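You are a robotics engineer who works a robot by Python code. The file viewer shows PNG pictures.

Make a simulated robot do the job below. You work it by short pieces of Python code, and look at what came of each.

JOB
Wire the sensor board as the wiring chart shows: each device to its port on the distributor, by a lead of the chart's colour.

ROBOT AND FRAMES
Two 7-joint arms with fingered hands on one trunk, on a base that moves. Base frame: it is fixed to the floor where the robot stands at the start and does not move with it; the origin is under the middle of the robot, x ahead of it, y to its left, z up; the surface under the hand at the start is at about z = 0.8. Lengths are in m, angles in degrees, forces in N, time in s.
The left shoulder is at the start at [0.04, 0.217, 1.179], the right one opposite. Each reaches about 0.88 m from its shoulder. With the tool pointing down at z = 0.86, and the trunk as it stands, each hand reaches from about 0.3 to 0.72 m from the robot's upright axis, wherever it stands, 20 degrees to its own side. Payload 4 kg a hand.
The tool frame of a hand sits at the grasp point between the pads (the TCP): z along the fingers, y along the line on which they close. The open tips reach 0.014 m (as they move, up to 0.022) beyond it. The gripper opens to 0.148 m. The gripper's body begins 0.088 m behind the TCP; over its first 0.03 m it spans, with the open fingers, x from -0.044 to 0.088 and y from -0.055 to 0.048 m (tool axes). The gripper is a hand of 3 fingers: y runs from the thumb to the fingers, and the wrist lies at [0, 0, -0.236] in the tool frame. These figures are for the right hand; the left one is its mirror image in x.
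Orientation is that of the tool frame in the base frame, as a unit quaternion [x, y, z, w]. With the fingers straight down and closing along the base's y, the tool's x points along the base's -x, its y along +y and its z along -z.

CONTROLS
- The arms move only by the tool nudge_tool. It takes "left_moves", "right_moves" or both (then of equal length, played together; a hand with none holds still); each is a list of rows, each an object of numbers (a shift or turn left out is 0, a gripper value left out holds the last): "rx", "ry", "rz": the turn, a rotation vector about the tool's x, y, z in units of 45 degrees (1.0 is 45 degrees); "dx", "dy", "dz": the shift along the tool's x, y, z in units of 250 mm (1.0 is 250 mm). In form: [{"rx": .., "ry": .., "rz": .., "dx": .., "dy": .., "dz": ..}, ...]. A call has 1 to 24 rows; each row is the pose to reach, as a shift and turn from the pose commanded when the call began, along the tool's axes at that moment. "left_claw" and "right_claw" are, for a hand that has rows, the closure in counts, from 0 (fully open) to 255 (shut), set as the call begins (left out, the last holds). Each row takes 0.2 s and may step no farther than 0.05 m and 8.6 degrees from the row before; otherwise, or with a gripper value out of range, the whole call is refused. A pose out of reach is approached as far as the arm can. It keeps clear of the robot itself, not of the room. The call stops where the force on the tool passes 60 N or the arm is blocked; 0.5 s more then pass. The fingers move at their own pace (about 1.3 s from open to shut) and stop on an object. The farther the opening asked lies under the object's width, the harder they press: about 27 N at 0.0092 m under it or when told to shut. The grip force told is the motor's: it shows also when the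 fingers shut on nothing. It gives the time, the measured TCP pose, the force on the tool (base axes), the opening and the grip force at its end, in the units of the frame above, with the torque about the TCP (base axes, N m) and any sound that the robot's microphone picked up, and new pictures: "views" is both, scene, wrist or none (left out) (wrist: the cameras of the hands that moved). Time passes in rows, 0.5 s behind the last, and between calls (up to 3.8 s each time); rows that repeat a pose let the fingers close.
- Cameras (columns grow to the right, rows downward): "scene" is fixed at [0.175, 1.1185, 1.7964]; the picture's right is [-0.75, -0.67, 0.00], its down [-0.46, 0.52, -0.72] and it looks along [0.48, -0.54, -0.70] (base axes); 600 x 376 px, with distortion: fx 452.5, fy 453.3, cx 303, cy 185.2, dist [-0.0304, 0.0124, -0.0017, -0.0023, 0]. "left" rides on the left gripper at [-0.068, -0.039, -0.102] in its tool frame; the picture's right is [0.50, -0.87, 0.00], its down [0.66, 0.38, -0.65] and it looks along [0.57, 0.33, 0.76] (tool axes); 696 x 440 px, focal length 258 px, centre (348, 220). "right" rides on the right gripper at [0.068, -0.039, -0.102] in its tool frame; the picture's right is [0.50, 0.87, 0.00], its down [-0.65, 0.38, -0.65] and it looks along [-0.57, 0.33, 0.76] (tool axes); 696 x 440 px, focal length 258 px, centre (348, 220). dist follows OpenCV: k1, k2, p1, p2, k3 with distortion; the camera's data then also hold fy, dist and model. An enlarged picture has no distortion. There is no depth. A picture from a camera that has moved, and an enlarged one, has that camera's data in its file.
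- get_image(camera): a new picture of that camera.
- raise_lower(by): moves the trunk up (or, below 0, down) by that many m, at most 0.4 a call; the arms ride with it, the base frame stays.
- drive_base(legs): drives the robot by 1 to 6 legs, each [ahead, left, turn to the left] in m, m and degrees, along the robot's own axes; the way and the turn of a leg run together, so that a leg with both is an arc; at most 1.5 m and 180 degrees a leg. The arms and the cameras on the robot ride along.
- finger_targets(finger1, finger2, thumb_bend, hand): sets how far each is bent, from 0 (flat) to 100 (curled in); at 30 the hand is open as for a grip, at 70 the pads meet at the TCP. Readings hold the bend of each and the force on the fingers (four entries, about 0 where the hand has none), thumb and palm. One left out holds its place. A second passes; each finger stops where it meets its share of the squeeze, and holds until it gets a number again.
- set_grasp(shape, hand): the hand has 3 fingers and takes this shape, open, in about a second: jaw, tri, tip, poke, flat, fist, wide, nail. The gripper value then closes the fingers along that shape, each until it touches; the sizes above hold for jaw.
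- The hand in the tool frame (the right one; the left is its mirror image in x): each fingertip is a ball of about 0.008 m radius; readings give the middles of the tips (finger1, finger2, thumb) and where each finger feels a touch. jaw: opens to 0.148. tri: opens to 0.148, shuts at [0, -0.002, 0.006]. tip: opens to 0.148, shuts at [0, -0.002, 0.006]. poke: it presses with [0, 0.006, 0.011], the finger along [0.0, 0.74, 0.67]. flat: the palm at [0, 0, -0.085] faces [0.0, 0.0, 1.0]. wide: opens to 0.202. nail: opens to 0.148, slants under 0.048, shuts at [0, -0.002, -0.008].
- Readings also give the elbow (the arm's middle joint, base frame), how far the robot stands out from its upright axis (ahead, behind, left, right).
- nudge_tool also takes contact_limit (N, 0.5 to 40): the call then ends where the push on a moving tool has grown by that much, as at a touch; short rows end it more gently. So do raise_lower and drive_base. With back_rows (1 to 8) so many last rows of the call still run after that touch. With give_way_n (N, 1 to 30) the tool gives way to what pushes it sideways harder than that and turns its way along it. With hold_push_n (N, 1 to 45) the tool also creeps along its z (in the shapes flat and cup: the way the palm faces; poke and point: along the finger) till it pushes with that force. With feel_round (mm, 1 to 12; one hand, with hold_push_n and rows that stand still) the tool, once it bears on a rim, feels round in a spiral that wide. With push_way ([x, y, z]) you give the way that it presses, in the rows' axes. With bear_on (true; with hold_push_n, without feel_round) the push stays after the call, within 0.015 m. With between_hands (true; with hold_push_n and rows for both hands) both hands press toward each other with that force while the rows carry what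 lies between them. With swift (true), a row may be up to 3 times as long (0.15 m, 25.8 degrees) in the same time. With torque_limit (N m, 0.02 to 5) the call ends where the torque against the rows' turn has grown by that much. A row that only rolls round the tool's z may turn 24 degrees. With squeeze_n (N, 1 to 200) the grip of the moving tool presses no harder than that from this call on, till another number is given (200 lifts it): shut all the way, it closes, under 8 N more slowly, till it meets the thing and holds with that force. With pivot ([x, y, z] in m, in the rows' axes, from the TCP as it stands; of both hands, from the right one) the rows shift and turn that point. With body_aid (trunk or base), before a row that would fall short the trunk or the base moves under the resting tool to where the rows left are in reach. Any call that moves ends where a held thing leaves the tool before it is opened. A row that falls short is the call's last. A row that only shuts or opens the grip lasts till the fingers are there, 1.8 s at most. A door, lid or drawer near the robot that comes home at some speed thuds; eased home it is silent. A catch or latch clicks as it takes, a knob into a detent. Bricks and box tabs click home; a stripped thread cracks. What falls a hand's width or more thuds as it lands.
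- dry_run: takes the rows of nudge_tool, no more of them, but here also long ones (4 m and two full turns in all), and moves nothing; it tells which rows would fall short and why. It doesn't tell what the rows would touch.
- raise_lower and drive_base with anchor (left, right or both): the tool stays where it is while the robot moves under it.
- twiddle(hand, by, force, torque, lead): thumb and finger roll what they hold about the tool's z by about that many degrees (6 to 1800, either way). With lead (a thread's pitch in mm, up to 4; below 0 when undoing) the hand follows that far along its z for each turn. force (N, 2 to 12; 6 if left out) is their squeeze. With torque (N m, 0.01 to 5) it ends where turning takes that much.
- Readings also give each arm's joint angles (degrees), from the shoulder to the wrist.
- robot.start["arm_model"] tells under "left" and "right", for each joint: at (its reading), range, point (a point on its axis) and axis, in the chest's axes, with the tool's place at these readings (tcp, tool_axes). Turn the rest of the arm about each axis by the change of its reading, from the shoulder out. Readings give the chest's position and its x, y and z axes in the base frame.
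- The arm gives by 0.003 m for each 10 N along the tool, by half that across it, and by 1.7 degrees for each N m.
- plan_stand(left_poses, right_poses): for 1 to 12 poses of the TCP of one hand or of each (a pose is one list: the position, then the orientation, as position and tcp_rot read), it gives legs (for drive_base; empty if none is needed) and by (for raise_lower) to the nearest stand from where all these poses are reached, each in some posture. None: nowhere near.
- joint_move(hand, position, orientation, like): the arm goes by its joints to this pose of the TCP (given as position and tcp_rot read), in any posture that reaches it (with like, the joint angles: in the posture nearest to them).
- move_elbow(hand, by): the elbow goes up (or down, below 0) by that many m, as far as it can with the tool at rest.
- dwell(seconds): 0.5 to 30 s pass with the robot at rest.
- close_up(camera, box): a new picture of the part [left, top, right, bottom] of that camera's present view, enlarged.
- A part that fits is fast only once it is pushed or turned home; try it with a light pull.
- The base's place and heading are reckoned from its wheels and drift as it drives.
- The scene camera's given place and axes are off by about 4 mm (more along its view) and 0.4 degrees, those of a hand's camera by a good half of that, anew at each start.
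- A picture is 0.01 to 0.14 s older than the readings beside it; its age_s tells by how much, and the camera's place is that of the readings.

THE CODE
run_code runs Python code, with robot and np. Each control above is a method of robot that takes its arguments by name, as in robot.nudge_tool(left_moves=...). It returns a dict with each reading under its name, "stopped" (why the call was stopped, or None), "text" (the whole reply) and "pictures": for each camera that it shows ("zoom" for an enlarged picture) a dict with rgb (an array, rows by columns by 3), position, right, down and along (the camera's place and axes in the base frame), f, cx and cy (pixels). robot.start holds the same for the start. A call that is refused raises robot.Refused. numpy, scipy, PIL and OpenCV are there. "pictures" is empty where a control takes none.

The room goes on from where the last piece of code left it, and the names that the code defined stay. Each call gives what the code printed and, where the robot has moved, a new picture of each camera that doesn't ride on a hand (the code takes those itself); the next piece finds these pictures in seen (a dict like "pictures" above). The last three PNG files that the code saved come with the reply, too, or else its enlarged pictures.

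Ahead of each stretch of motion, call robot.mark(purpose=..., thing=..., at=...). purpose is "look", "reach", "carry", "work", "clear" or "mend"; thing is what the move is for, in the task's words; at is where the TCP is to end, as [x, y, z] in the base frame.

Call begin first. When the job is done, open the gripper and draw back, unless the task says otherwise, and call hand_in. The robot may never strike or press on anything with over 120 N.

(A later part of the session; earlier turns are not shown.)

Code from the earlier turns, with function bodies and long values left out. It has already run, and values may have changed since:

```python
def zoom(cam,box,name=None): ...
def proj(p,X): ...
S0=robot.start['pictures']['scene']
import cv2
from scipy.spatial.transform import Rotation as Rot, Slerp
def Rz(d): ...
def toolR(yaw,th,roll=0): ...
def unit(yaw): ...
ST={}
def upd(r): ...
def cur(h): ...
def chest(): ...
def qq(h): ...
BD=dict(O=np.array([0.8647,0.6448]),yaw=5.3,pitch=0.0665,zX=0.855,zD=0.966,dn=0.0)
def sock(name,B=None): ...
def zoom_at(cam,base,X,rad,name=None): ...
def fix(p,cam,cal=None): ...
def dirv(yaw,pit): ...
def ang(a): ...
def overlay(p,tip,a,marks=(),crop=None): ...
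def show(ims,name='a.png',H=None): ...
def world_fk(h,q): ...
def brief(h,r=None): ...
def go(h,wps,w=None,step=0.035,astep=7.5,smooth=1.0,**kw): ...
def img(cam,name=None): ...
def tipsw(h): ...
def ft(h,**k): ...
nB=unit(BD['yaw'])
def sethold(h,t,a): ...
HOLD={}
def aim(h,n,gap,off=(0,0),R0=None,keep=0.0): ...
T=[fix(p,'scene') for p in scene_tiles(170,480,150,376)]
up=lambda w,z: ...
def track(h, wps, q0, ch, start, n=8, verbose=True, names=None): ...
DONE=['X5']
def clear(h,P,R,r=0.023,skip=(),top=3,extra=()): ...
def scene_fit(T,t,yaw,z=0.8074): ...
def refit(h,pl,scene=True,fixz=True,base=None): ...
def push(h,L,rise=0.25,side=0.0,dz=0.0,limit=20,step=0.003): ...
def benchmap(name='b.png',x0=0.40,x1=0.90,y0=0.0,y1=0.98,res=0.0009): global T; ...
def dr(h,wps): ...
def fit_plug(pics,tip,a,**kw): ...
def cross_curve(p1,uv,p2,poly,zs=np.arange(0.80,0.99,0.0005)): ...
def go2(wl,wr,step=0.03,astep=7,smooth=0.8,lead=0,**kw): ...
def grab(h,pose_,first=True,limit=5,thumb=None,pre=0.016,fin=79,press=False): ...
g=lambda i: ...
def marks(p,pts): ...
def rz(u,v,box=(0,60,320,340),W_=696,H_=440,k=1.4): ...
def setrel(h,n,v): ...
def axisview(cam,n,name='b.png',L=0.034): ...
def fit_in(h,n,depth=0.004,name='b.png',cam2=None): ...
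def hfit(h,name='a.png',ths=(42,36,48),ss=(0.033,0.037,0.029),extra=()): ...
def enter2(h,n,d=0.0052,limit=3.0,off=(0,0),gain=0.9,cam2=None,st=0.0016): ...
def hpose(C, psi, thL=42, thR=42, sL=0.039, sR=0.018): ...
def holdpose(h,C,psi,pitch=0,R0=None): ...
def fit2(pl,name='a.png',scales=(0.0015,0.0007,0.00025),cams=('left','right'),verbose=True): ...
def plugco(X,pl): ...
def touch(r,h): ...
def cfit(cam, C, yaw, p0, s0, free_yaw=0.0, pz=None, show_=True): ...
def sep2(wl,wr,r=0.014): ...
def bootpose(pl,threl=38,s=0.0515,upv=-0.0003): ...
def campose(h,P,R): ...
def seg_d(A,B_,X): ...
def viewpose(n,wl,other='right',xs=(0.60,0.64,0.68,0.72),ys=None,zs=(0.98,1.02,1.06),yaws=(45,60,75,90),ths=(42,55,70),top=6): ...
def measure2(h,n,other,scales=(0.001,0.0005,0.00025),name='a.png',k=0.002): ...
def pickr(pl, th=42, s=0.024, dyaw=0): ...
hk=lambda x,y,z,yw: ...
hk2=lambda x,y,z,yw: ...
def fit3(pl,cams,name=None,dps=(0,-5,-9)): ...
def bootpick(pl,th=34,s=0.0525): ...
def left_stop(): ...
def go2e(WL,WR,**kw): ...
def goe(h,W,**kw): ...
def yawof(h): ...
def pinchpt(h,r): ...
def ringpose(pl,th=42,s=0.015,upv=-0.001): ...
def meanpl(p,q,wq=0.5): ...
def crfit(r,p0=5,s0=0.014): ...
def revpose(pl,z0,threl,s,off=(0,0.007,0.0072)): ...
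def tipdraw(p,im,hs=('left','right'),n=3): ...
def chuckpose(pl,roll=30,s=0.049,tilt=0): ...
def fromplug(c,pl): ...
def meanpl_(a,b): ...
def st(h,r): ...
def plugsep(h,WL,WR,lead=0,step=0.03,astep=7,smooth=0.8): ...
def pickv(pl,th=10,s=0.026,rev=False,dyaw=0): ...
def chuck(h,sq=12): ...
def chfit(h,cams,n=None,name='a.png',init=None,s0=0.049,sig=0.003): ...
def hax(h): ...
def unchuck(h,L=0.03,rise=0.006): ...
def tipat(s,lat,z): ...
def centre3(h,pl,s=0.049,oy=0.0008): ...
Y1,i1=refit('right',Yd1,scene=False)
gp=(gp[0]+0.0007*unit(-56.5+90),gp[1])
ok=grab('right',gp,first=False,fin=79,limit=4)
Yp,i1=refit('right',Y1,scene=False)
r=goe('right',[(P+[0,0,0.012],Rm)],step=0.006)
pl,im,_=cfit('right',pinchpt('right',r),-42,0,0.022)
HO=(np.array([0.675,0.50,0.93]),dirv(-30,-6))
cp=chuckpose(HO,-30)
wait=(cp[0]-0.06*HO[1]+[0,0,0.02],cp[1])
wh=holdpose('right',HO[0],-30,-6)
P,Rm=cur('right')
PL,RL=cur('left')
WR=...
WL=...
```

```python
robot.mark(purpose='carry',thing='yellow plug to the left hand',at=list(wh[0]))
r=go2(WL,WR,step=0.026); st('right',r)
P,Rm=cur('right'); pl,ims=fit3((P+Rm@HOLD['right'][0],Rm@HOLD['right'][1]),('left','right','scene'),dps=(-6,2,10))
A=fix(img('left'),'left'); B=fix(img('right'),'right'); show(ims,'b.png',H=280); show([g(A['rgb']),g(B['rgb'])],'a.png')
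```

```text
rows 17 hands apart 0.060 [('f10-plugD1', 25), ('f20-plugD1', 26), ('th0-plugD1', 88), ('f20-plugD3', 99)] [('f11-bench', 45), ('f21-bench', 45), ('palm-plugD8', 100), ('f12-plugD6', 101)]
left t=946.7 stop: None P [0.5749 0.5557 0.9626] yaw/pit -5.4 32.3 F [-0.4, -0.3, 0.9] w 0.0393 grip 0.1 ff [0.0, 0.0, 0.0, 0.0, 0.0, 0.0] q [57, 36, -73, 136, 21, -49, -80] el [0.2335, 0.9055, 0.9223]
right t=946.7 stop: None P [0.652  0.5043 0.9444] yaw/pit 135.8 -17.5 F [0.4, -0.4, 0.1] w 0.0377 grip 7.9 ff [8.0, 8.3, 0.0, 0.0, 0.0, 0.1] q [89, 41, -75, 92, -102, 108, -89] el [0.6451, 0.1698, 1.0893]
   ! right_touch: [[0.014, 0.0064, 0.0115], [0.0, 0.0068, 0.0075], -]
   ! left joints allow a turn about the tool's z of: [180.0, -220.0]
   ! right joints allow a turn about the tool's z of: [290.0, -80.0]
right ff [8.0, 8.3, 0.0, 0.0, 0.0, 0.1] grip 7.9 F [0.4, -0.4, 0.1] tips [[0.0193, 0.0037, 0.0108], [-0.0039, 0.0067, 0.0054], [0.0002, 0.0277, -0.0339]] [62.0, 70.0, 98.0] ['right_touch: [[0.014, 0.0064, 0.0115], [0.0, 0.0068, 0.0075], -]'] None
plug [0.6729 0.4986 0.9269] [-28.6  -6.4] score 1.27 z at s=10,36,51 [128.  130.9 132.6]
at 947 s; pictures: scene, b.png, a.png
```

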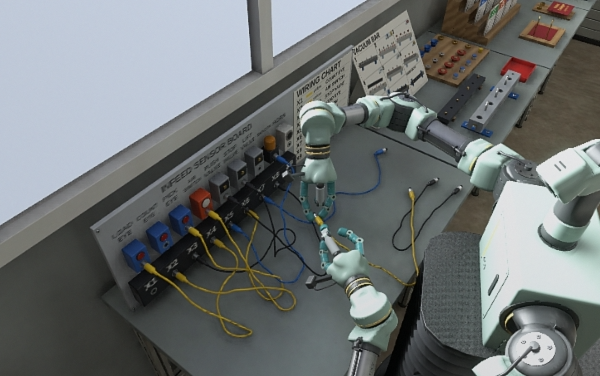

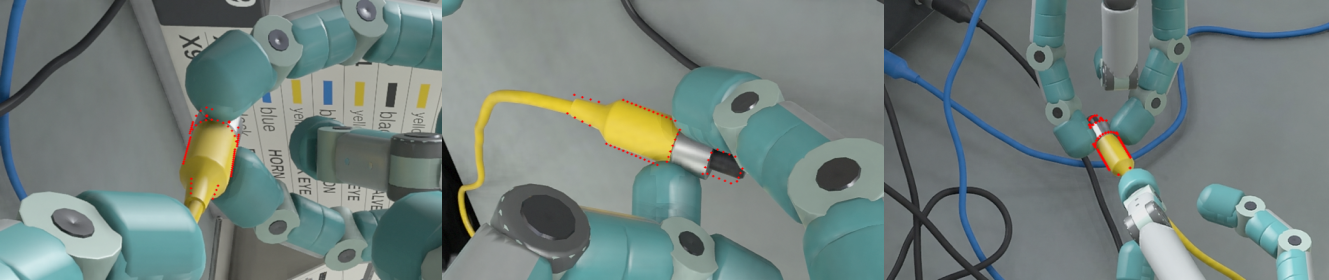

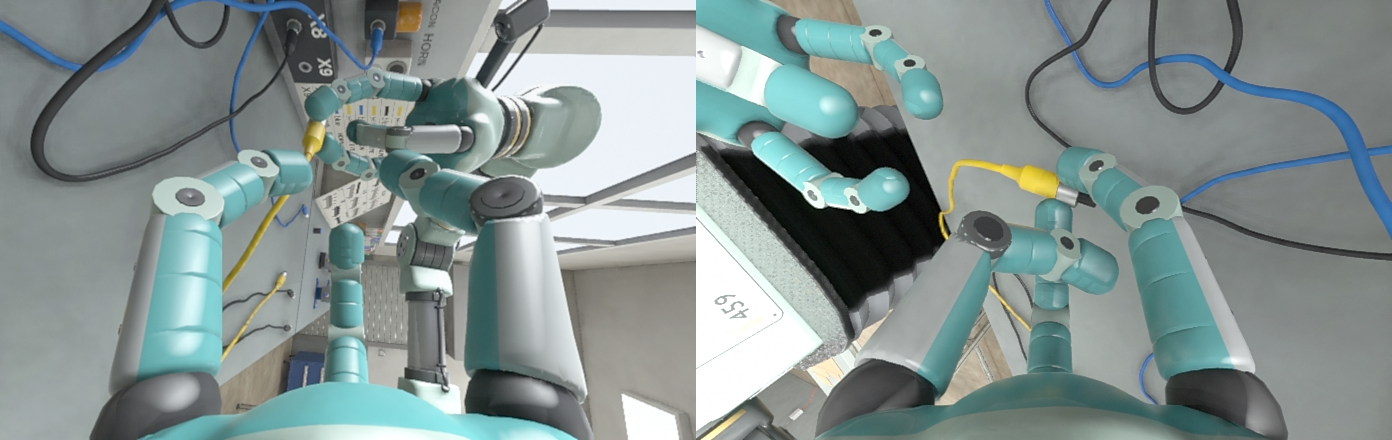

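```python
polyB=[(309,172),(289,164),(270,161),(259,166),(256,180),(254,195),(247,212),(245,225),(250,238)]
for uv in [(308,162),(280,200),(268,222),(255,245),(240,268),(225,290)]:
    d,X=cross_curve(A,uv,B,polyB); c=plugco(X,pl); print(uv,round(d,1),X,c,'az from down (left +) %.0f'%np.degrees(np.arctan2(c[1],-c[2])))
```

```text
(308, 162) 0.1 [0.6147 0.5272 0.933 ] [65.0, -2.7, -1.1] az from down (left +) -68
(280, 200) 0.4 [0.5862 0.5281 0.9195] [88.9, -15.6, -17.4] az from down (left +) -42
(268, 222) 0.6 [0.5722 0.5253 0.9135] [99.0, -24.8, -24.5] az from down (left +) -45
(255, 245) 0.2 [0.5588 0.5178 0.905 ] [106.2, -37.8, -33.9] az from down (left +) -48
(240, 268) 0.1 [0.5446 0.5103 0.895 ] [114.0, -51.1, -44.8] az from down (left +) -49
(225, 290) 0.2 [0.5305 0.5027 0.8845] [121.5, -64.5, -56.2] az from down (left +) -49
at 947 s; pictures: none, as the robot has not moved
```

```python
sethold('right',*pl)
cp=chuckpose(pl,-35,s=0.049); print(sep2(cp,cur('right'),0.026))
robot.mark(purpose='reach',thing='boot of the yellow plug for X1',at=list(cp[0]))
r=go('left',[(cp[0]-0.022*pl[1],cp[1]),cp],step=0.015,astep=5); print(ST['right_finger forces'])
def chk(h,pl,cams=('left','right','scene')):
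    t0,a0=pl; pics=[fix(zoom_at(c,fix(img(c) if c!='scene' else S0,c),t0-0.036*a0,0.042),c) for c in cams]; best=None; y,p_=ang(a0)
    for ds,dy,dp in ((0,0,0),(0.003,0,0),(-0.003,0,0),(0,0,5),(0,0,-5),(0,5,0),(0,-5,0)):
        a1=dirv(y+dy,p_+dp); o=fit_plug(pics,t0-0.03*a0+(0.03+ds)*a1,a1,flat=False,scales=(0.0015,0.0007,0.00025))
        if best is None or o[2]>best[2]: best=o
    t,a,s=best; print('plug',np.round(t,4),np.round(ang(a),1),'score %.2f'%s,'centre',plugco(tipsw(h).mean(0),(t,a)))
    show([tipdraw(p,overlay(p,t,a),hs=(h,)) for p in pics],'a.png',H=300); return t,a
pl2=chk('left',pl)
```

```text
0.01181245824310575
left t=948.5 stop: None P [0.626  0.5242 0.9327] yaw/pit -0.5 29.7 F [0.0, 0.0, 0.2] w 0.0393 grip 0.0 ff [0.1, 0.1, 0.1, 0.0, 0.1, 0.1] q [53, 26, -72, 126, 18, -49, -79] el [0.27, 0.862, 0.8888]
   ! right_touch: [[0.0141, 0.0063, 0.0114], [-0.0001, 0.0074, 0.0081], -]
   ! left joints allow a turn about the tool's z of: [200.0, -140.0]
[8.1, 8.3, 0.0, 0.1, 0.0, 0.0]
plug [0.6752 0.5007 0.9289] [-23.4  -2.1] score 1.10 centre [49.0, 1.4, 1.3]
at 948 s; pictures: scene, a.png
```

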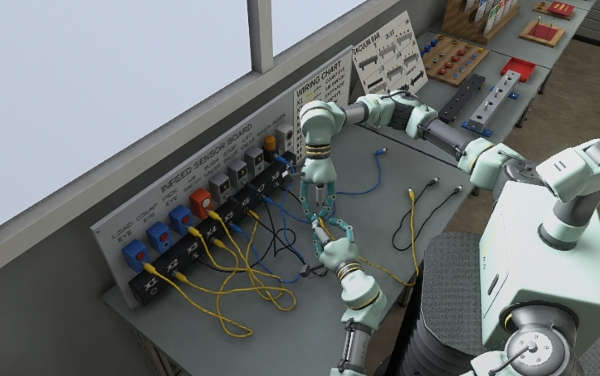

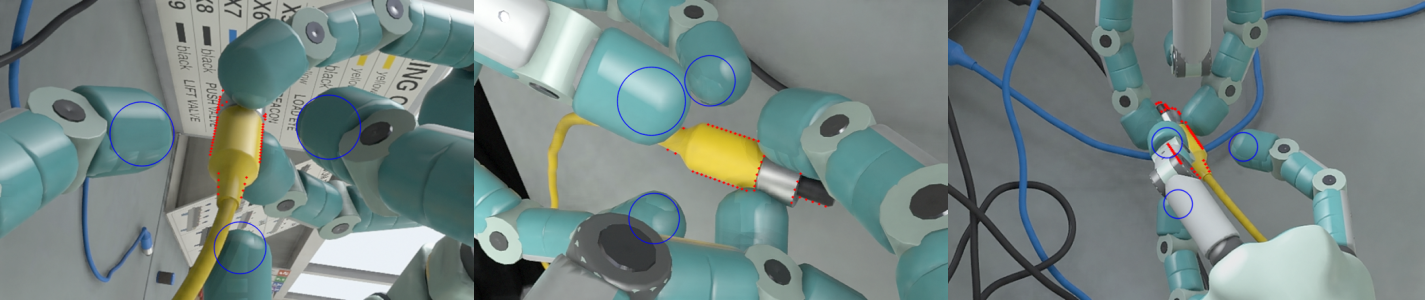

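```python
cp=chuckpose(pl2,-35,s=0.0485); cp=(cp[0]+0.0007*cp[1][:,1],cp[1])
r=go('left',[cp],step=0.004,astep=3.5); print('centre',plugco(tipsw('left').mean(0),pl2))
ok=chuck('left'); print(ok,ST['right_finger forces'])
if ok:
    r=ft('right',finger1=59,finger2=61); st('left',r)
    pl=chfit('left',('left','right','scene'))
```

```text
left t=949.4 stop: None P [0.6254 0.522  0.9306] yaw/pit 5.8 33.8 F [0.4, 0.1, 0.0] w 0.0391 grip 0.1 ff [0.0, 0.0, 0.0, 0.0, 0.1, 0.0] q [45, 22, -69, 126, 8, -52, -78] el [0.256, 0.834, 0.8465]
   ! right_touch: [[0.0132, 0.0052, 0.0111], [0.0, 0.0066, 0.0079], -]
   ! left joints allow a turn about the tool's z of: [200.0, -100.0]
centre [48.5, -0.4, -0.3]
left ff [10.5, 11.4, 0.0, 0.1, 9.1, 0.1] grip 8.4 F [-0.8, -1.0, 0.3] tips [[-0.0096, 0.0051, 0.0045], [0.0092, 0.0047, 0.0054], [-0.0004, -0.0069, 0.0049]] [69.0, 69.0, 70.0] ['left_touch: [[-0.0042, 0.0045, 0.0096], [0.005, 0.0043, 0.0079], [0.0002, -0.0016, 0.0065]]', 'right_touch: [[0.0129, 0.0055, 0.0109], [0.0015, 0.011, 0.0117], -]'] None
True [6.9, 6.6, 0.1, 0.0, 0.1, 0.1]
right t=953.1 P [0.6522 0.504  0.9443] F [-0.2, 0.4, -0.4] ff [0.2, 0.0, 0.0, 0.0, 0.0, 0.0] grip 0.1 tips [[0.025, 0.014, 0.007], [-0.0207, 0.0143, 0.0064], [-0.0005, 0.0266, -0.0331]] [59.0, 61.0, 98.0] z [0.9312 0.9324 0.9614] ['left_touch: [[-0.0047, 0.0038, 0.0078], [0.0037, 0.0023, 0.0079], [-0.0003, -0.0018, 0.006]]']
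left ff [7.1, 8.4, 0.1, 0.0, 7.6, 0.1] grip 8.3 F [0.2, -1.3, 0.2] tips [[-0.0096, 0.005, 0.0057], [0.0092, 0.0047, 0.0054], [-0.0004, -0.0069, 0.0049]] [69.0, 69.0, 71.0] ['left_touch: [[-0.0047, 0.0038, 0.0078], [0.0037, 0.0023, 0.0079], [-0.0003, -0.0018, 0.006]]'] None

plug [0.6777 0.5021 0.9292] [-19.3   2.5] scores [1.02 1.02 1.02 0.99] C at [51.1, 1.6, 1.6] tilt in tool [-0.7 -6.1]
at 953 s; pictures: scene, a.png
```

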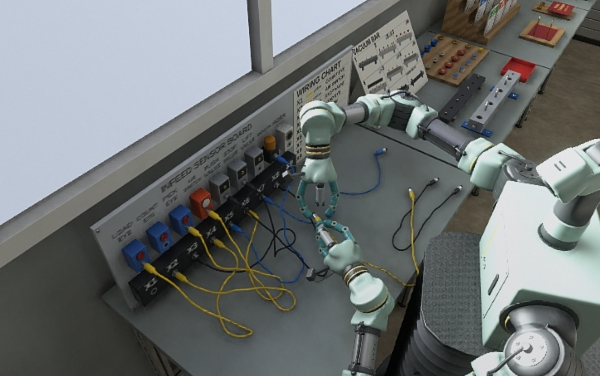

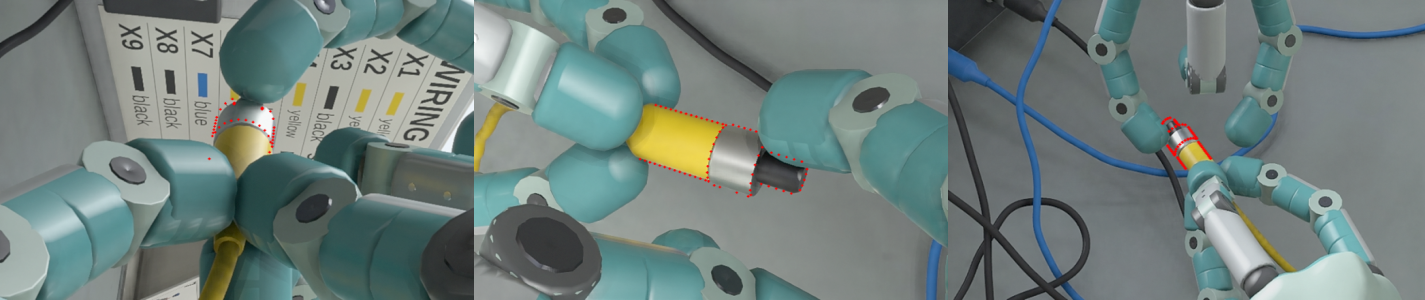

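```python
benchmap('b.png',0.42,0.92,0.50,1.0,0.0006)
Sx=fix(zoom('scene',(110,230,310,356)),'scene')
print(Sx['rgb'].shape); im=marks(Sx,[sock('X1'),sock('X1')-0.07*nB,sock('X1')-0.15*nB,sock('X1')-0.3*nB,sock('D1')-0.047*nB]); show([im],'a.png')
```

```text
(377, 600, 3)
at 953 s; pictures: b.png, a.png
```

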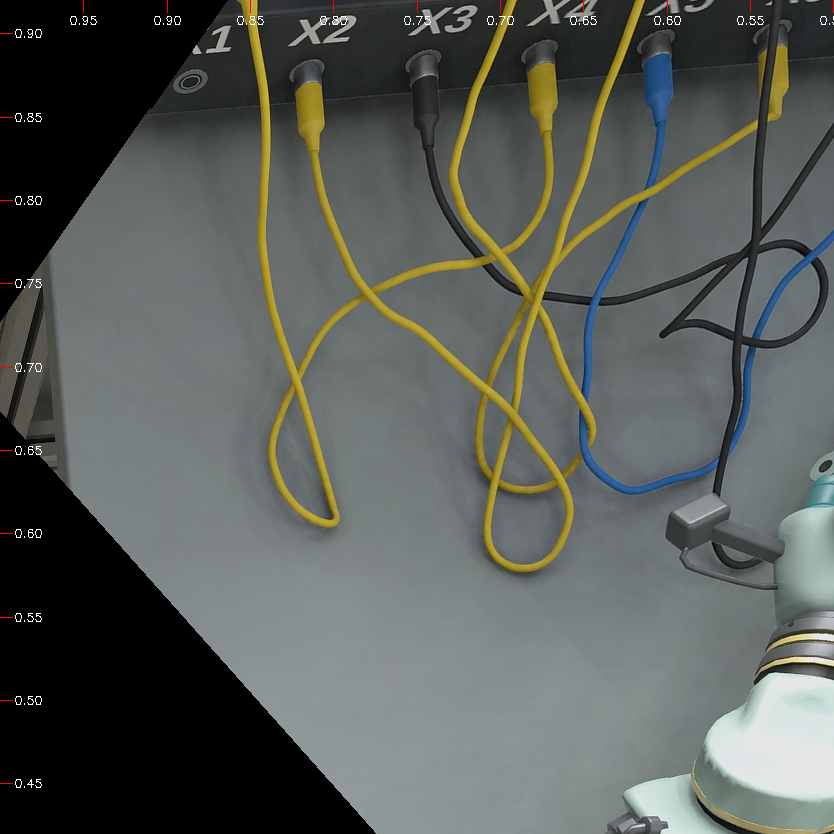

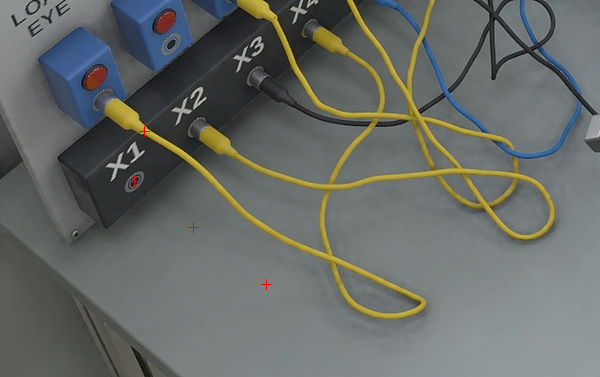

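```python
Pw,Rw,pts=world_fk('left',qq('left')); print(np.round(pts,3))
Sz=fix(zoom_at('scene',fix(S0,'scene'),pts[5],0.14),'scene'); im=marks(Sz,[pts[5],pts[4],pts[6]])
u=proj(Sz,pts[5]); sc=Sz['f']/((pts[5]-Sz['position'])@Sz['along']); cv2.circle(im,(int(u[0]),int(u[1])),int(0.06*sc),(255,0,0),1)
P,Rm=cur('right'); Pw,Rw,ptr=world_fk('right',qq('right'))
Sr=fix(zoom_at('scene',fix(S0,'scene'),ptr[5],0.14),'scene'); im2=marks(Sr,[ptr[5],ptr[4],ptr[6]]); u=proj(Sr,ptr[5]); sc=Sr['f']/((ptr[5]-Sr['position'])@Sr['along']); cv2.circle(im2,(int(u[0]),int(u[1])),int(0.06*sc),(255,0,0),1)
show([im,im2],'a.png')
R0=toolR(BD['yaw'],90)@Rz(-15); wl=aim('left','X1',0.014,R0=R0); print(wl[0],ang(wl[1][:,2]),clear('left',*aim('left','X1',-0.01,R0=R0),r=0.01,top=6))
```

```text
[[0.118 0.549 1.086]
 [0.086 0.611 1.086]
 [0.13  0.682 1.014]
 [0.258 0.83  0.847]
 [0.323 0.764 0.866]
 [0.407 0.612 0.939]
 [0.458 0.59  0.937]]
[0.761  0.8947 0.8638] (np.float64(2.5595525917689153), np.float64(-5.717093534783473)) ['palm-bench 25', 'f12-bench 25', 'wrist2-bench 27', 'f21-plugX2 29', 'th0-dist 30', 'f10-dist 32']
at 953 s; pictures: a.png
```

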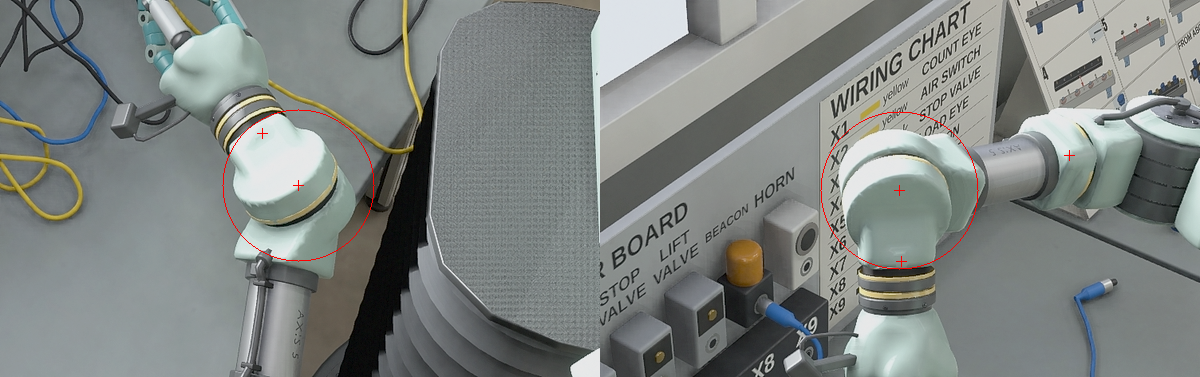

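```python
robot.mark(purpose='carry',thing='yellow plug to X1',at=list(wl[0]))
r=upd(robot.move_elbow(hand='left',by=0.22)); brief('left',r)
P,Rm=cur('left'); sl=Slerp([0,1],Rot.from_matrix([Rm,wl[1]]))
hov=(np.array([0.655,0.918,0.925]),wl[1])
WL=[(P-0.02*pl[1]+[0,0,0.012],Rm),(np.array([0.615,0.74,0.975]),sl(0.5).as_matrix()),(np.array([0.625,0.88,0.965]),wl[1]),hov]
P,Rm=cur('right'); WR=[(P+0.02*pl[1]+[0,0,0.03],Rm),(np.array([0.66,0.36,0.98]),toolR(125,26))]
print(plugsep('left',WL,WR,-1)); track('left',WL+[wl],qq('left'),chest(),cur('left')); dr('left',WL+[wl]); dr('right',WR); go2(WL,WR,lead=-1,test=True,step=0.026)
```

```text
left t=955.2 stop: None P [0.6252 0.5233 0.9296] yaw/pit 5.7 33.6 F [0.3, -0.1, 0.3] w 0.0029 grip 8.5 ff [7.0, 8.0, 0.0, 0.0, 7.1, 0.0] q [90, 18, -123, 126, -11, -76, -6] el [0.3582, 0.8574, 1.068]
   ! left_touch: [[-0.0058, 0.0044, 0.0085], [0.0036, 0.0049, 0.0079], [-0.0006, -0.0014, 0.0069]]
[5, 24, 62, 115, 172, 231, 275, 302, 328, 356, 385, 415, 445, 475, 500, 521, 532]
   0 [91, 21, -123, 130, -11, -76, -7] err 0.000 margin 14 el [0.35 0.87 1.08]
   1 [102, 46, -127, 125, -19, -52, -16] err 0.000 margin 13 el [0.21 0.95 1.13]
   2 [102, 54, -127, 113, -21, -45, -24] err 0.000 margin 20 el [0.17 0.97 1.12]
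   3 [93, 51, -123, 99, -36, -38, -14] err 0.000 margin 20 el [0.19 0.96 1.09]
   4 [82, 32, -117, 73, -44, -35, -4] err 0.000 margin 25 el [0.29 0.91 1.03]
every row is in reach
every row is in reach
rows 19 hands apart 0.019 [('f12-bench', 74), ('wrist2-bench', 78), ('palm-bench', 86)] [('f12-plugD8', 87), ('f12-plugD6', 97), ('palm-plugD8', 100), ('cam-plugD8', 138)]
at 955 s; pictures: scene
```

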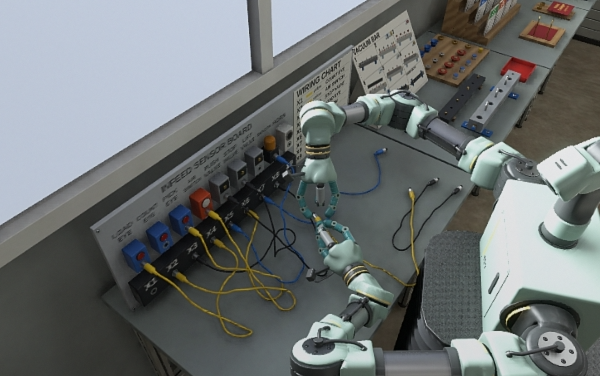

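```python
r=go2(WL[:2],WR,lead=-1,step=0.026); st('left',r)
```

```text
rows 12 hands apart 0.019 [('f12-bench', 74), ('wrist2-bench', 78), ('palm-bench', 133)] [('f12-plugD8', 87), ('f12-plugD6', 97), ('palm-plugD8', 100), ('cam-plugD8', 138)]
left t=958.2 stop: None P [0.6152 0.7401 0.9736] yaw/pit 11.0 35.2 F [-0.1, 0.1, -0.7] w 0.0029 grip 8.4 ff [7.0, 7.3, 0.0, 0.1, 7.2, 0.1] q [102, 47, -125, 126, -17, -53, -18] el [0.2068, 0.9556, 1.1228]
right t=958.2 stop: None P [0.6605 0.3617 0.9797] yaw/pit 125.4 -18.6 F [-0.3, 1.0, -0.5] w 0.0325 grip 0.1 ff [0.0, 0.1, 0.1, 0.0, 0.0, 0.1] q [94, 63, -76, 104, -98, 112, -89] el [0.5961, 0.038, 1.1075]
   ! left_touch: [[-0.0049, 0.0041, 0.0079], [0.0039, 0.0028, 0.007], [0.0002, -0.0001, 0.0065]]
   ! left joints allow a turn about the tool's z of: [170.0, -320.0]
   ! right joints allow a turn about the tool's z of: [260.0, -80.0]
left ff [7.0, 7.3, 0.0, 0.1, 7.2, 0.1] grip 8.4 F [-0.1, 0.1, -0.7] tips [[-0.0096, 0.005, 0.0057], [0.0092, 0.0047, 0.0054], [-0.0004, -0.0069, 0.0049]] [69.0, 69.0, 71.0] ['left_touch: [[-0.0049, 0.0041, 0.0079], [0.0039, 0.0028, 0.007], [0.0002, -0.0001, 0.0065]]'] None
at 958 s; pictures: scene
```

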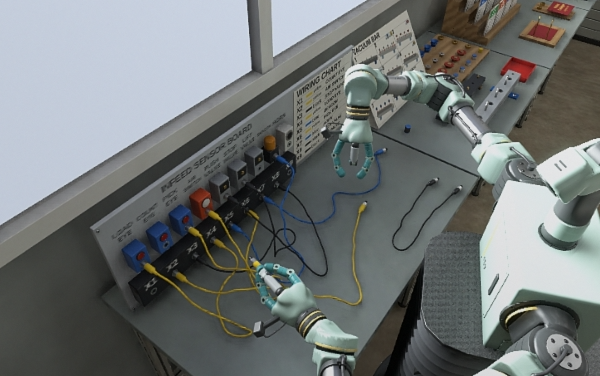

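```python
w2=(np.array([0.715,0.912,0.878]),wl[1])
r=go('left',[WL[2],hov,w2],step=0.026); st('left',r)
A=fix(img('left'),'left'); Sx=fix(zoom('scene',(110,230,310,356)),'scene'); show([g(A['rgb']),g(Sx['rgb'])],'a.png',H=400)
```

```text
left t=961.7 stop: None P [0.7145 0.9118 0.8786] yaw/pit 16.3 37.3 F [0.8, -0.1, -1.3] w 0.0028 grip 8.8 ff [7.0, 7.3, 0.0, 0.0, 6.9, 0.1] q [84, 42, -115, 85, -41, -35, -11] el [0.2365, 0.9457, 1.0451]
   ! left_touch: [[-0.0054, 0.0043, 0.0083], [0.0041, 0.0042, 0.0071], [-0.0012, -0.0015, 0.0076]]
   ! left joints allow a turn about the tool's z of: [180.0, -360.0]
left ff [7.0, 7.3, 0.0, 0.0, 6.9, 0.1] grip 8.8 F [0.8, -0.1, -1.3] tips [[-0.009, 0.0046, 0.0055], [0.0092, 0.0047, 0.0054], [-0.0004, -0.0069, 0.0049]] [69.0, 69.0, 71.0] ['left_touch: [[-0.0054, 0.0043, 0.0083], [0.0041, 0.0042, 0.0071], [-0.0012, -0.0015, 0.0076]]'] None
at 962 s; pictures: scene, a.png
```

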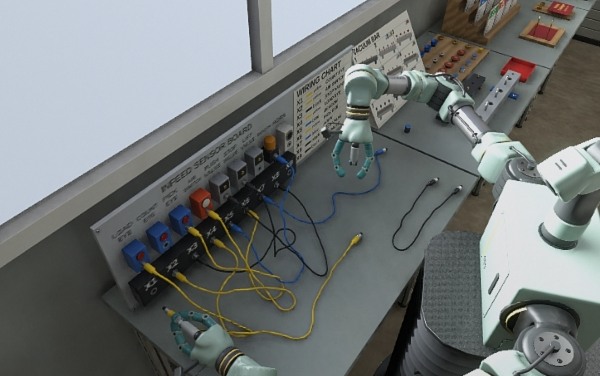

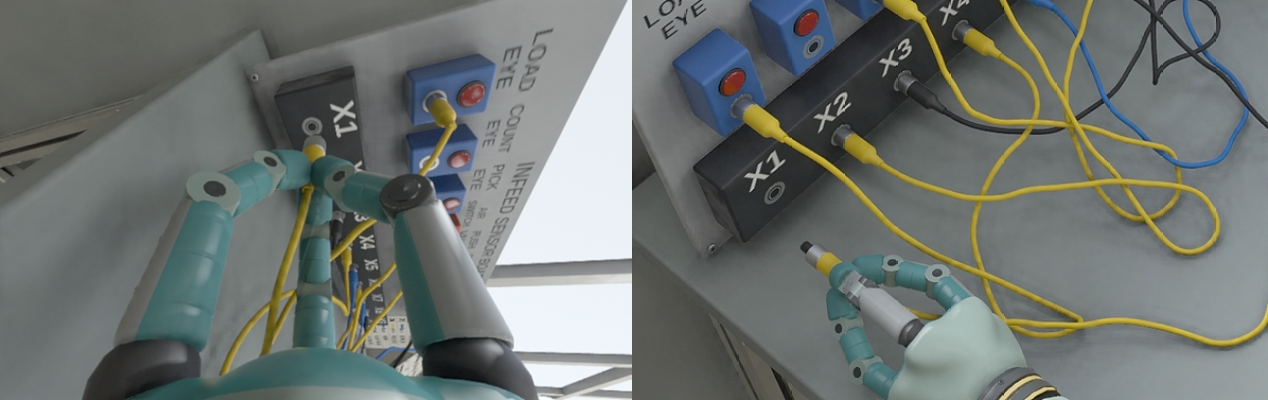

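```python
pl=chfit('left',('left','scene'),n='X1',init=hax('left'),s0=0.051,name=None)
w=aim('left','X1',0.011); print(ang(w[1][:,2]),clear('left',*w,r=0.01))
r=go('left',[(w[0]-0.015*nB+[0,0.002,0.001],w[1]),w],step=0.014,astep=4); st('left',r)
pl=chfit('left',('left','scene'),n='X1',init=hax('left'),s0=0.051)
```

```text
left shift [0.4 0.1 1.5] scene shift [ 0.  -0.1  0. ] 
plug [0.7685 0.9153 0.8758] [5.9 1.5] scores [0.81 0.81 0.81 0.81] C at [48.9, 1.7, 2.8] tilt in tool [-1.3 -8. ]
   rel [-61.1  21.   15.6   1.1   1.5]
(np.float64(1.4372678080499592), np.float64(-7.335973706613454)) ['f12-bench 27', 'palm-bench 29', 'wrist2-bench 35']
left t=963.5 stop: None P [0.7668 0.8951 0.8641] yaw/pit 14.5 36.0 F [-0.1, -0.4, -1.0] w 0.0028 grip 8.2 ff [7.0, 7.3, 0.1, 0.0, 7.0, 0.0] q [83, 33, -116, 73, -44, -31, -7] el [0.2866, 0.917, 1.0335]
   ! left_touch: [[-0.005, 0.0035, 0.0078], [0.0043, 0.0034, 0.0072], [0.001, -0.0016, 0.0074]]
   ! left joints allow a turn about the tool's z of: [190.0, -360.0]
left ff [7.0, 7.3, 0.1, 0.0, 7.0, 0.0] grip 8.2 F [-0.1, -0.4, -1.0] tips [[-0.009, 0.0046, 0.0055], [0.0092, 0.0047, 0.0054], [-0.0004, -0.0069, 0.0049]] [69.0, 69.0, 71.0] ['left_touch: [[-0.005, 0.0035, 0.0078], [0.0043, 0.0034, 0.0072], [0.001, -0.0016, 0.0074]]'] None
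left shift [-0.2 -0.8  0.7] scene shift [ 0.  -0.1  0. ] 
plug [0.8208 0.8973 0.8596] [ 2.7 -2.1] scores [0.7  0.67 0.67 0.67] C at [49.0, 0.1, 1.2] tilt in tool [ 0.  -5.3]
   rel [-10.6  -1.3  -0.6  -2.1  -2.1]
at 963 s; pictures: scene, a.png
```

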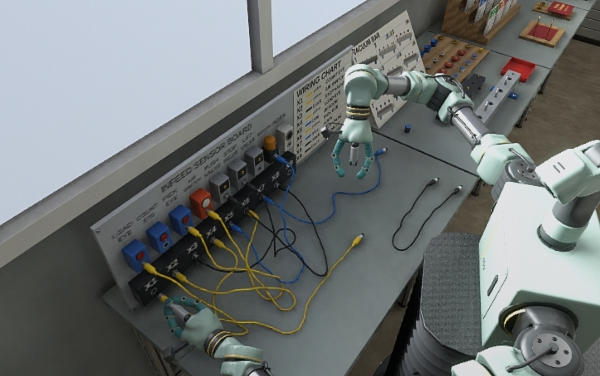

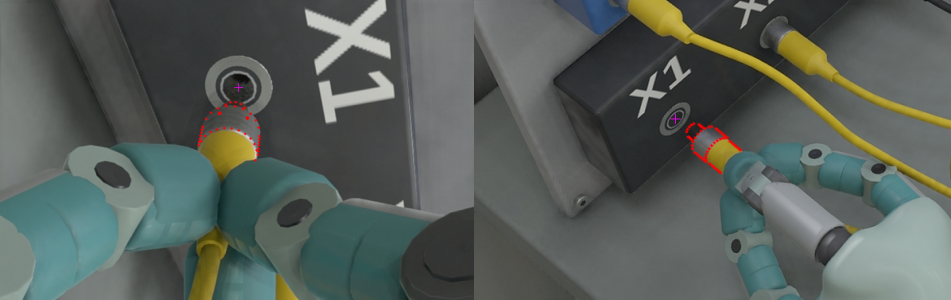

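```python
robot.mark(purpose='work',thing='yellow plug into X1',at=list(aim('left','X1',-0.010)[0]))
r=go('left',[aim('left','X1',0.0035,keep=1.5)],step=0.007,astep=4)
pl=chfit('left',('left','scene'),n='X1',init=hax('left'),s0=0.049)
```

```text
left t=964.2 stop: None P [0.774  0.8955 0.8634] yaw/pit 15.9 36.6 F [1.0, 0.0, 0.4] w 0.0028 grip 8.5 ff [7.0, 7.3, 0.0, 0.1, 7.0, 0.0] q [83, 32, -115, 72, -43, -32, -7] el [0.2925, 0.9121, 1.0284]
   ! left_touch: [[-0.0047, 0.0035, 0.0075], [0.0038, 0.0043, 0.007], [0.0004, -0.0009, 0.0072]]
   ! left joints allow a turn about the tool's z of: [190.0, -360.0]
ring not found 0.34 [-0.      0.0003 -0.0002]
left shift [0. 0. 0.] scene shift [ 0.  -0.1  0. ] 
plug [0.8286 0.8995 0.8588] [ 5.7 -2.5] scores [0.74 0.74 0.74 0.74] C at [49.7, 1.0, 1.1] tilt in tool [-2.1 -4.8]
   rel [-2.6  0.2 -1.4  0.8 -2.5]
at 964 s; pictures: scene, a.png
```

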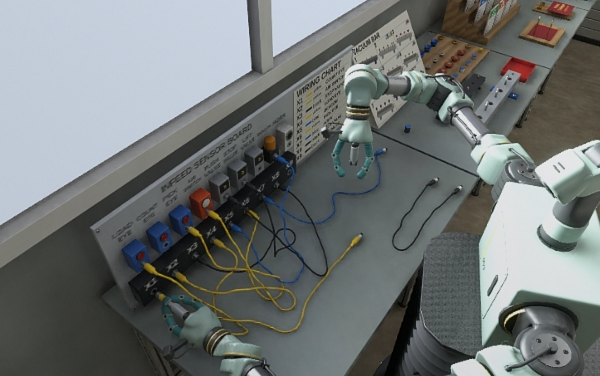

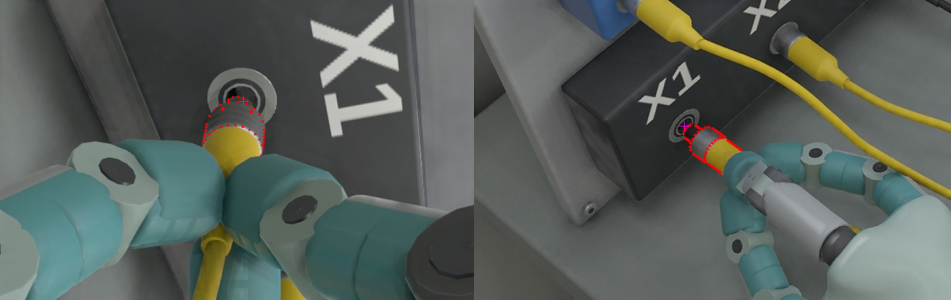

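```python
r=enter2('left','X1',d=0.0045,limit=3.5,gain=0.85,st=0.0018); st('left',r)
t,a=fit_in('left','X1')
```

```text
left t=965.8 stop: None P [0.7803 0.8979 0.8652] yaw/pit 15.9 36.6 F [-3.1, -0.9, -1.3] w 0.0027 grip 11.9 ff [9.2, 10.3, 0.0, 0.1, 8.0, 0.1] q [82, 31, -114, 70, -45, -30, -6] el [0.2961, 0.9078, 1.0264]
   ! left_touch: [[-0.0049, 0.0045, 0.0094], [0.0052, 0.005, 0.01], [-0.0005, -0.0008, 0.0063]]
   ! left joints allow a turn about the tool's z of: [190.0, -360.0]
   rel [ 3.9  2.1  0.4  0.9 -2.5] F [-3.2 -0.6 -1.3] [[-0.0088, 0.005, 0.0058], [0.0092, 0.0047, 0.0054]]
left ff [9.2, 10.3, 0.0, 0.1, 8.0, 0.1] grip 11.9 F [-3.1, -0.9, -1.3] tips [[-0.0088, 0.005, 0.0058], [0.0092, 0.0047, 0.0054], [-0.0004, -0.0069, 0.0049]] [69.0, 69.0, 71.0] ['left_touch: [[-0.0049, 0.0045, 0.0094], [0.0052, 0.005, 0.01], [-0.0005, -0.0008, 0.0063]]'] None
X1 nose [ 2.7  0.1 -0.6] yaw,pitch [-1.6 -3.2] boot [-47.2   1.5   2.3] score 0.75
at 966 s; pictures: scene, a.png, b.png
```

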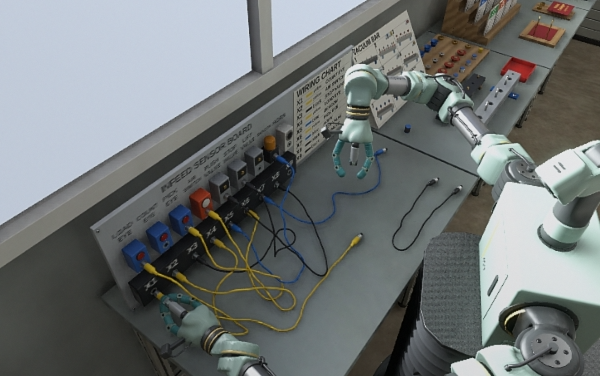

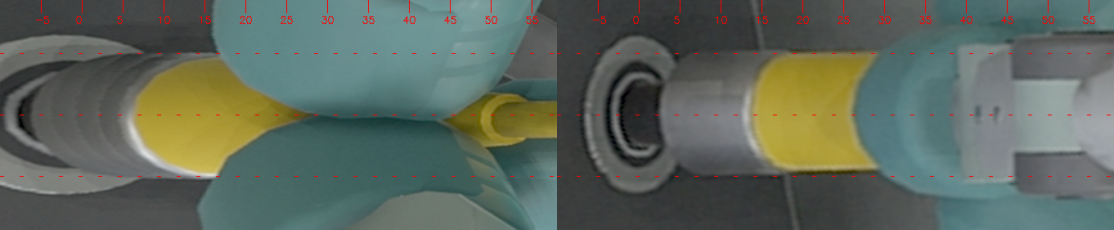

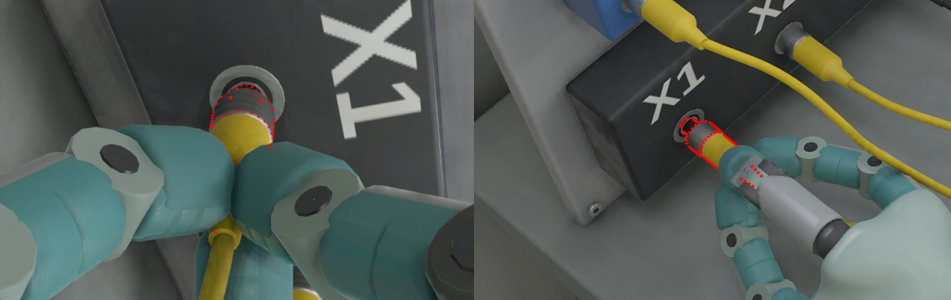

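```python
r=push('left',0.019,rise=0.0,side=-0.0007,dz=-0.0008,limit=16); st('left',r)
show([axisview('left','X1',None),axisview('scene','X1',None)],'a.png',H=230)
```

```text
left t=967.8 stop: stopped in row 7 (left hand): the force on the tool changed by as much as was asked; the commanded pose now lies on the row's line, as far along as the tool got P [0.7881 0.8971 0.864 ] yaw/pit 15.5 36.3 F [-7.0, -1.3, 0.4] w 0.0024 grip 11.8 ff [11.8, 14.1, 0.0, 0.0, 13.6, 0.1] q [82, 29, -113, 66, -48, -28, -5] el [0.3041, 0.9045, 1.0202]
   ! left_touch: [[-0.0046, 0.0045, 0.0097], [0.0056, 0.0053, 0.0115], [0.0001, -0.0015, 0.0078]]
   ! left joints allow a turn about the tool's z of: [190.0, -360.0]
   ! heard: snap
   ! stopped in row 7 (left hand): the force on the tool changed by as much as was asked; the commanded pose now lies on the row's line, as far along as the tool got
   F(n,t,z) [-7.1 -0.7  0.4] [[-0.0088, 0.005, 0.0058], [0.0092, 0.0047, 0.0054]]
left ff [11.8, 14.1, 0.0, 0.0, 13.6, 0.1] grip 11.8 F [-7.0, -1.3, 0.4] tips [[-0.0088, 0.005, 0.0058], [0.0092, 0.0047, 0.0054], [-0.0002, -0.0043, 0.005]] [69.0, 69.0, 71.0] ['left_touch: [[-0.0046, 0.0045, 0.0097], [0.0056, 0.0053, 0.0115], [0.0001, -0.0015, 0.0078]]'] stopped in row 7 (left hand): the force on the tool changed by as much as was asked; the commanded pose now lies on the row's line, as far along as the tool got
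at 968 s; pictures: scene, a.png
```

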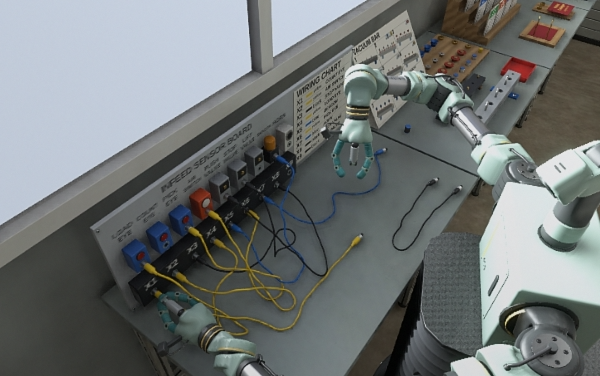

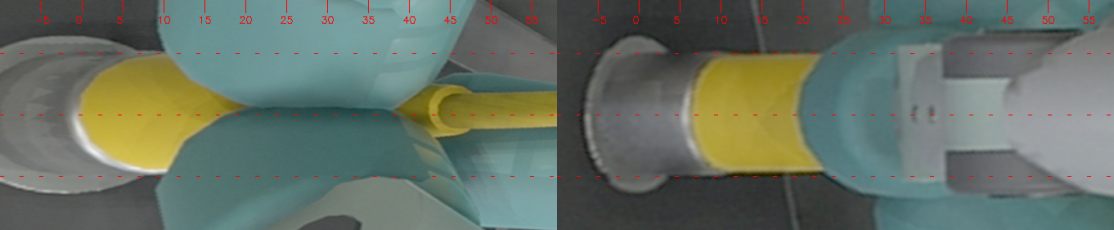

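```python
DONE.append('X1')
benchmap('b.png',0.42,0.90,0.15,0.80,0.0006)
```

```text
at 968 s; pictures: b.png
```

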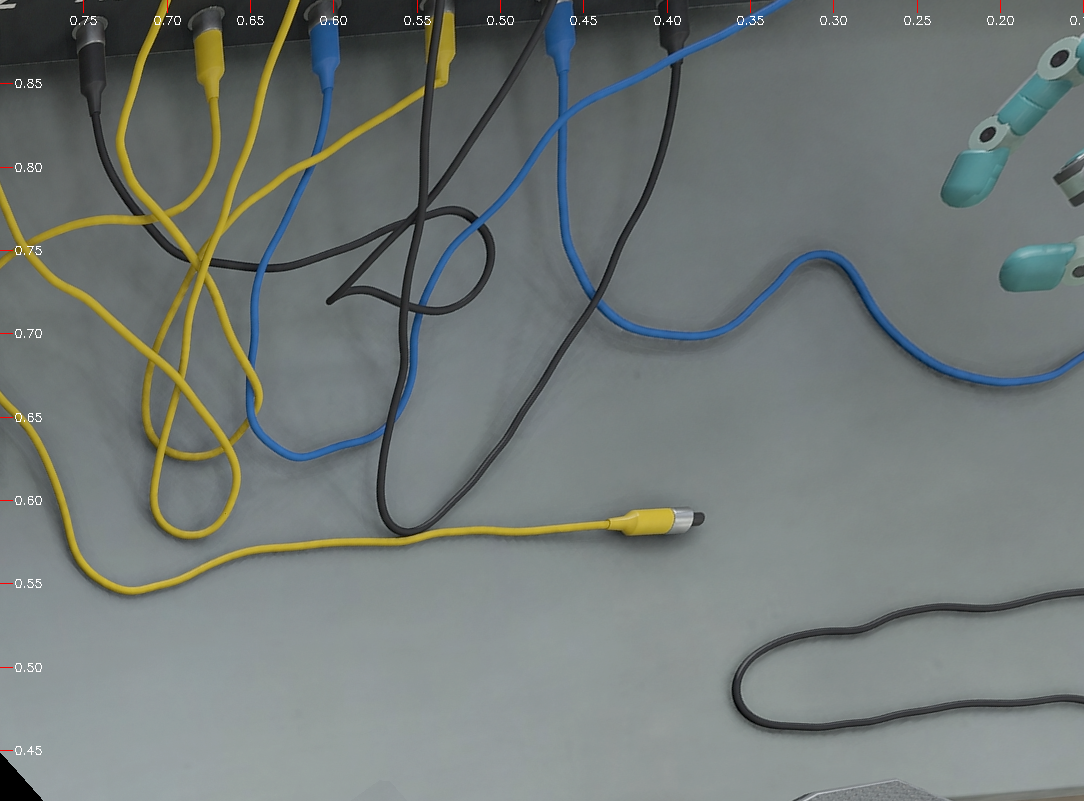

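```python
Y2,im=scene_fit(T,(0.587,0.381),-87)
robot.mark(purpose='clear',thing='yellow plug in X1',at=list(cur('left')[0]-0.03*nB))
r=unchuck('left',0.03,0.005)
HO=(np.array([0.645,0.44,0.92]),dirv(-42,-8)); cp=chuckpose(HO,30); wait=(cp[0]-0.06*HO[1]+[0,0,0.035],cp[1])
P,Rm=cur('left'); sl=Slerp([0,1],Rot.from_matrix([Rm,wait[1]]))
WL=[(P-0.06*nB+[0,0.012,0.025],Rm),(np.array([0.615,0.88,0.965]),sl(0.15).as_matrix()),(np.array([0.58,0.68,0.99]),sl(0.7).as_matrix()),wait]
gp=pickv(Y2,36,s=0.022,rev=True); WR=[up(gp,0.04)]
track('left',WL+[cp],qq('left'),chest(),cur('left')); dr('left',WL); dr('right',WR); go2(WL,WR,test=True,step=0.033)
A=fix(img('left'),'left'); show([g(A['rgb']),axisview('scene','X1',None)],'a.png',H=300)
```

```text
[0.5872 0.3827 0.8074] -86.8 0.61
left ff [0.0, 0.1, 0.0, 0.0, 0.0, 0.0] grip 0.2 F [0.7, 0.3, 0.2] tips [[-0.0235, 0.0136, 0.0059], [0.0231, 0.0138, 0.0064], [0.0002, -0.027, 0.0068]] [60.0, 60.0, 60.0] [] None
   0 [87, 44, -117, 90, -35, -37, -16] err 0.000 margin 30 el [0.23 0.95 1.06]
   1 [99, 58, -122, 111, -38, -34, -25] err 0.000 margin 25 el [0.14 0.97 1.1 ]
   2 [105, 49, -127, 127, -45, -34, -46] err 0.000 margin 17 el [0.19 0.96 1.13]
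   3 [105, 28, -127, 134, -26, -47, -69] err 0.000 margin 10 el [0.31 0.9  1.15]
   4 [97, 18, -125, 123, -27, -48, -68] err 0.000 margin 11 el [0.36 0.86 1.11]
every row is in reach
every row is in reach
rows 18 hands apart 0.092 [('f20-plugX1', 29), ('f10-plugX1', 30), ('f12-bench', 47), ('palm-bench', 51)] [('f21-bench', 51), ('f11-bench', 51), ('f12-plugD8', 125), ('cam-plugD8', 128)]
at 969 s; pictures: scene, a.png
```

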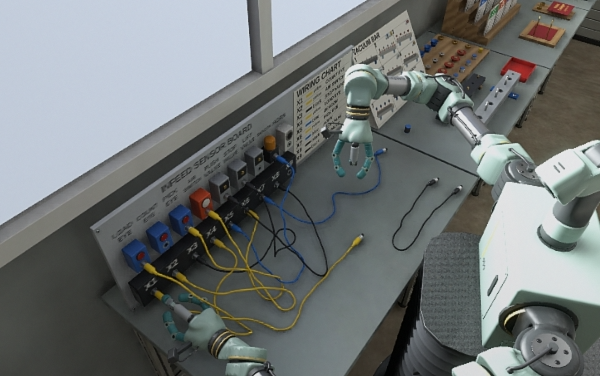

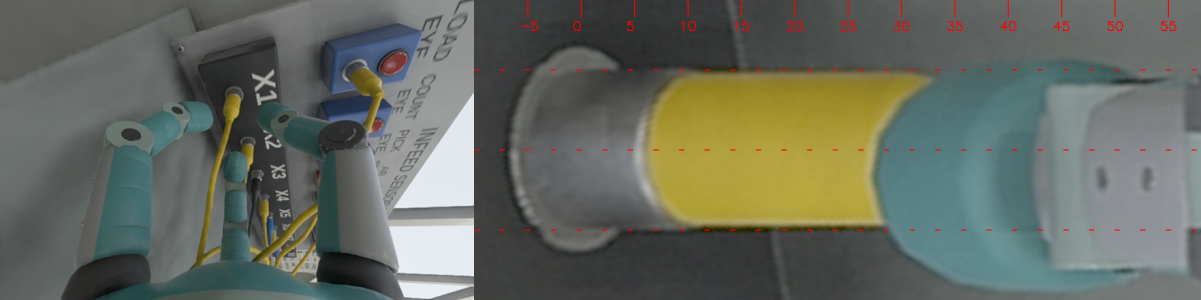

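```python
robot.mark(purpose='reach',thing='yellow plug for the COUNT EYE',at=list(gp[0]))
r=go2(WL,WR,lead=8,step=0.033)
Y2,i1=refit('right',Y2,scene=False); pl,ims=fit3(Y2,('right','left'),dps=(0,)); show(i1+ims[1:],'a.png',H=330)
```

```text
rows 18 hands apart 0.092 [('f20-plugX1', 29), ('f10-plugX1', 30), ('f12-bench', 47), ('palm-bench', 51)] [('f21-bench', 51), ('f11-bench', 51), ('f12-plugD8', 121), ('cam-plugD8', 128)]
left t=974.2 stop: None P [0.5568 0.516  0.9699] yaw/pit -66.5 30.3 F [-0.1, -0.1, 0.0] w 0.036 grip 0.1 ff [0.1, 0.0, 0.0, 0.0, 0.0, 0.0] q [106, 28, -128, 135, -26, -48, -68] el [0.3041, 0.8978, 1.156]
right t=974.2 stop: None P [0.5861 0.4079 0.8575] yaw/pit 93.5 -8.9 F [1.4, -1.1, 0.2] w 0.0328 grip 0.0 ff [0.0, 0.0, 0.0, 0.0, 0.0, 0.0] q [68, 72, -70, 135, -112, 68, -23] el [0.5563, -0.0088, 1.0342]
   ! left joints allow a turn about the tool's z of: [130.0, -360.0]
   ! right joints allow a turn about the tool's z of: [200.0, -150.0]
plug [0.5858 0.3814 0.8074] yaw -86.7 score 0.55 moved [-1.4 -1.2  0. ]
plug [0.5853 0.3815 0.8065] [-86.8   0.1] score 0.87 z at s=10,36,51 [6.4 6.4 6.3]
at 974 s; pictures: scene, a.png
```

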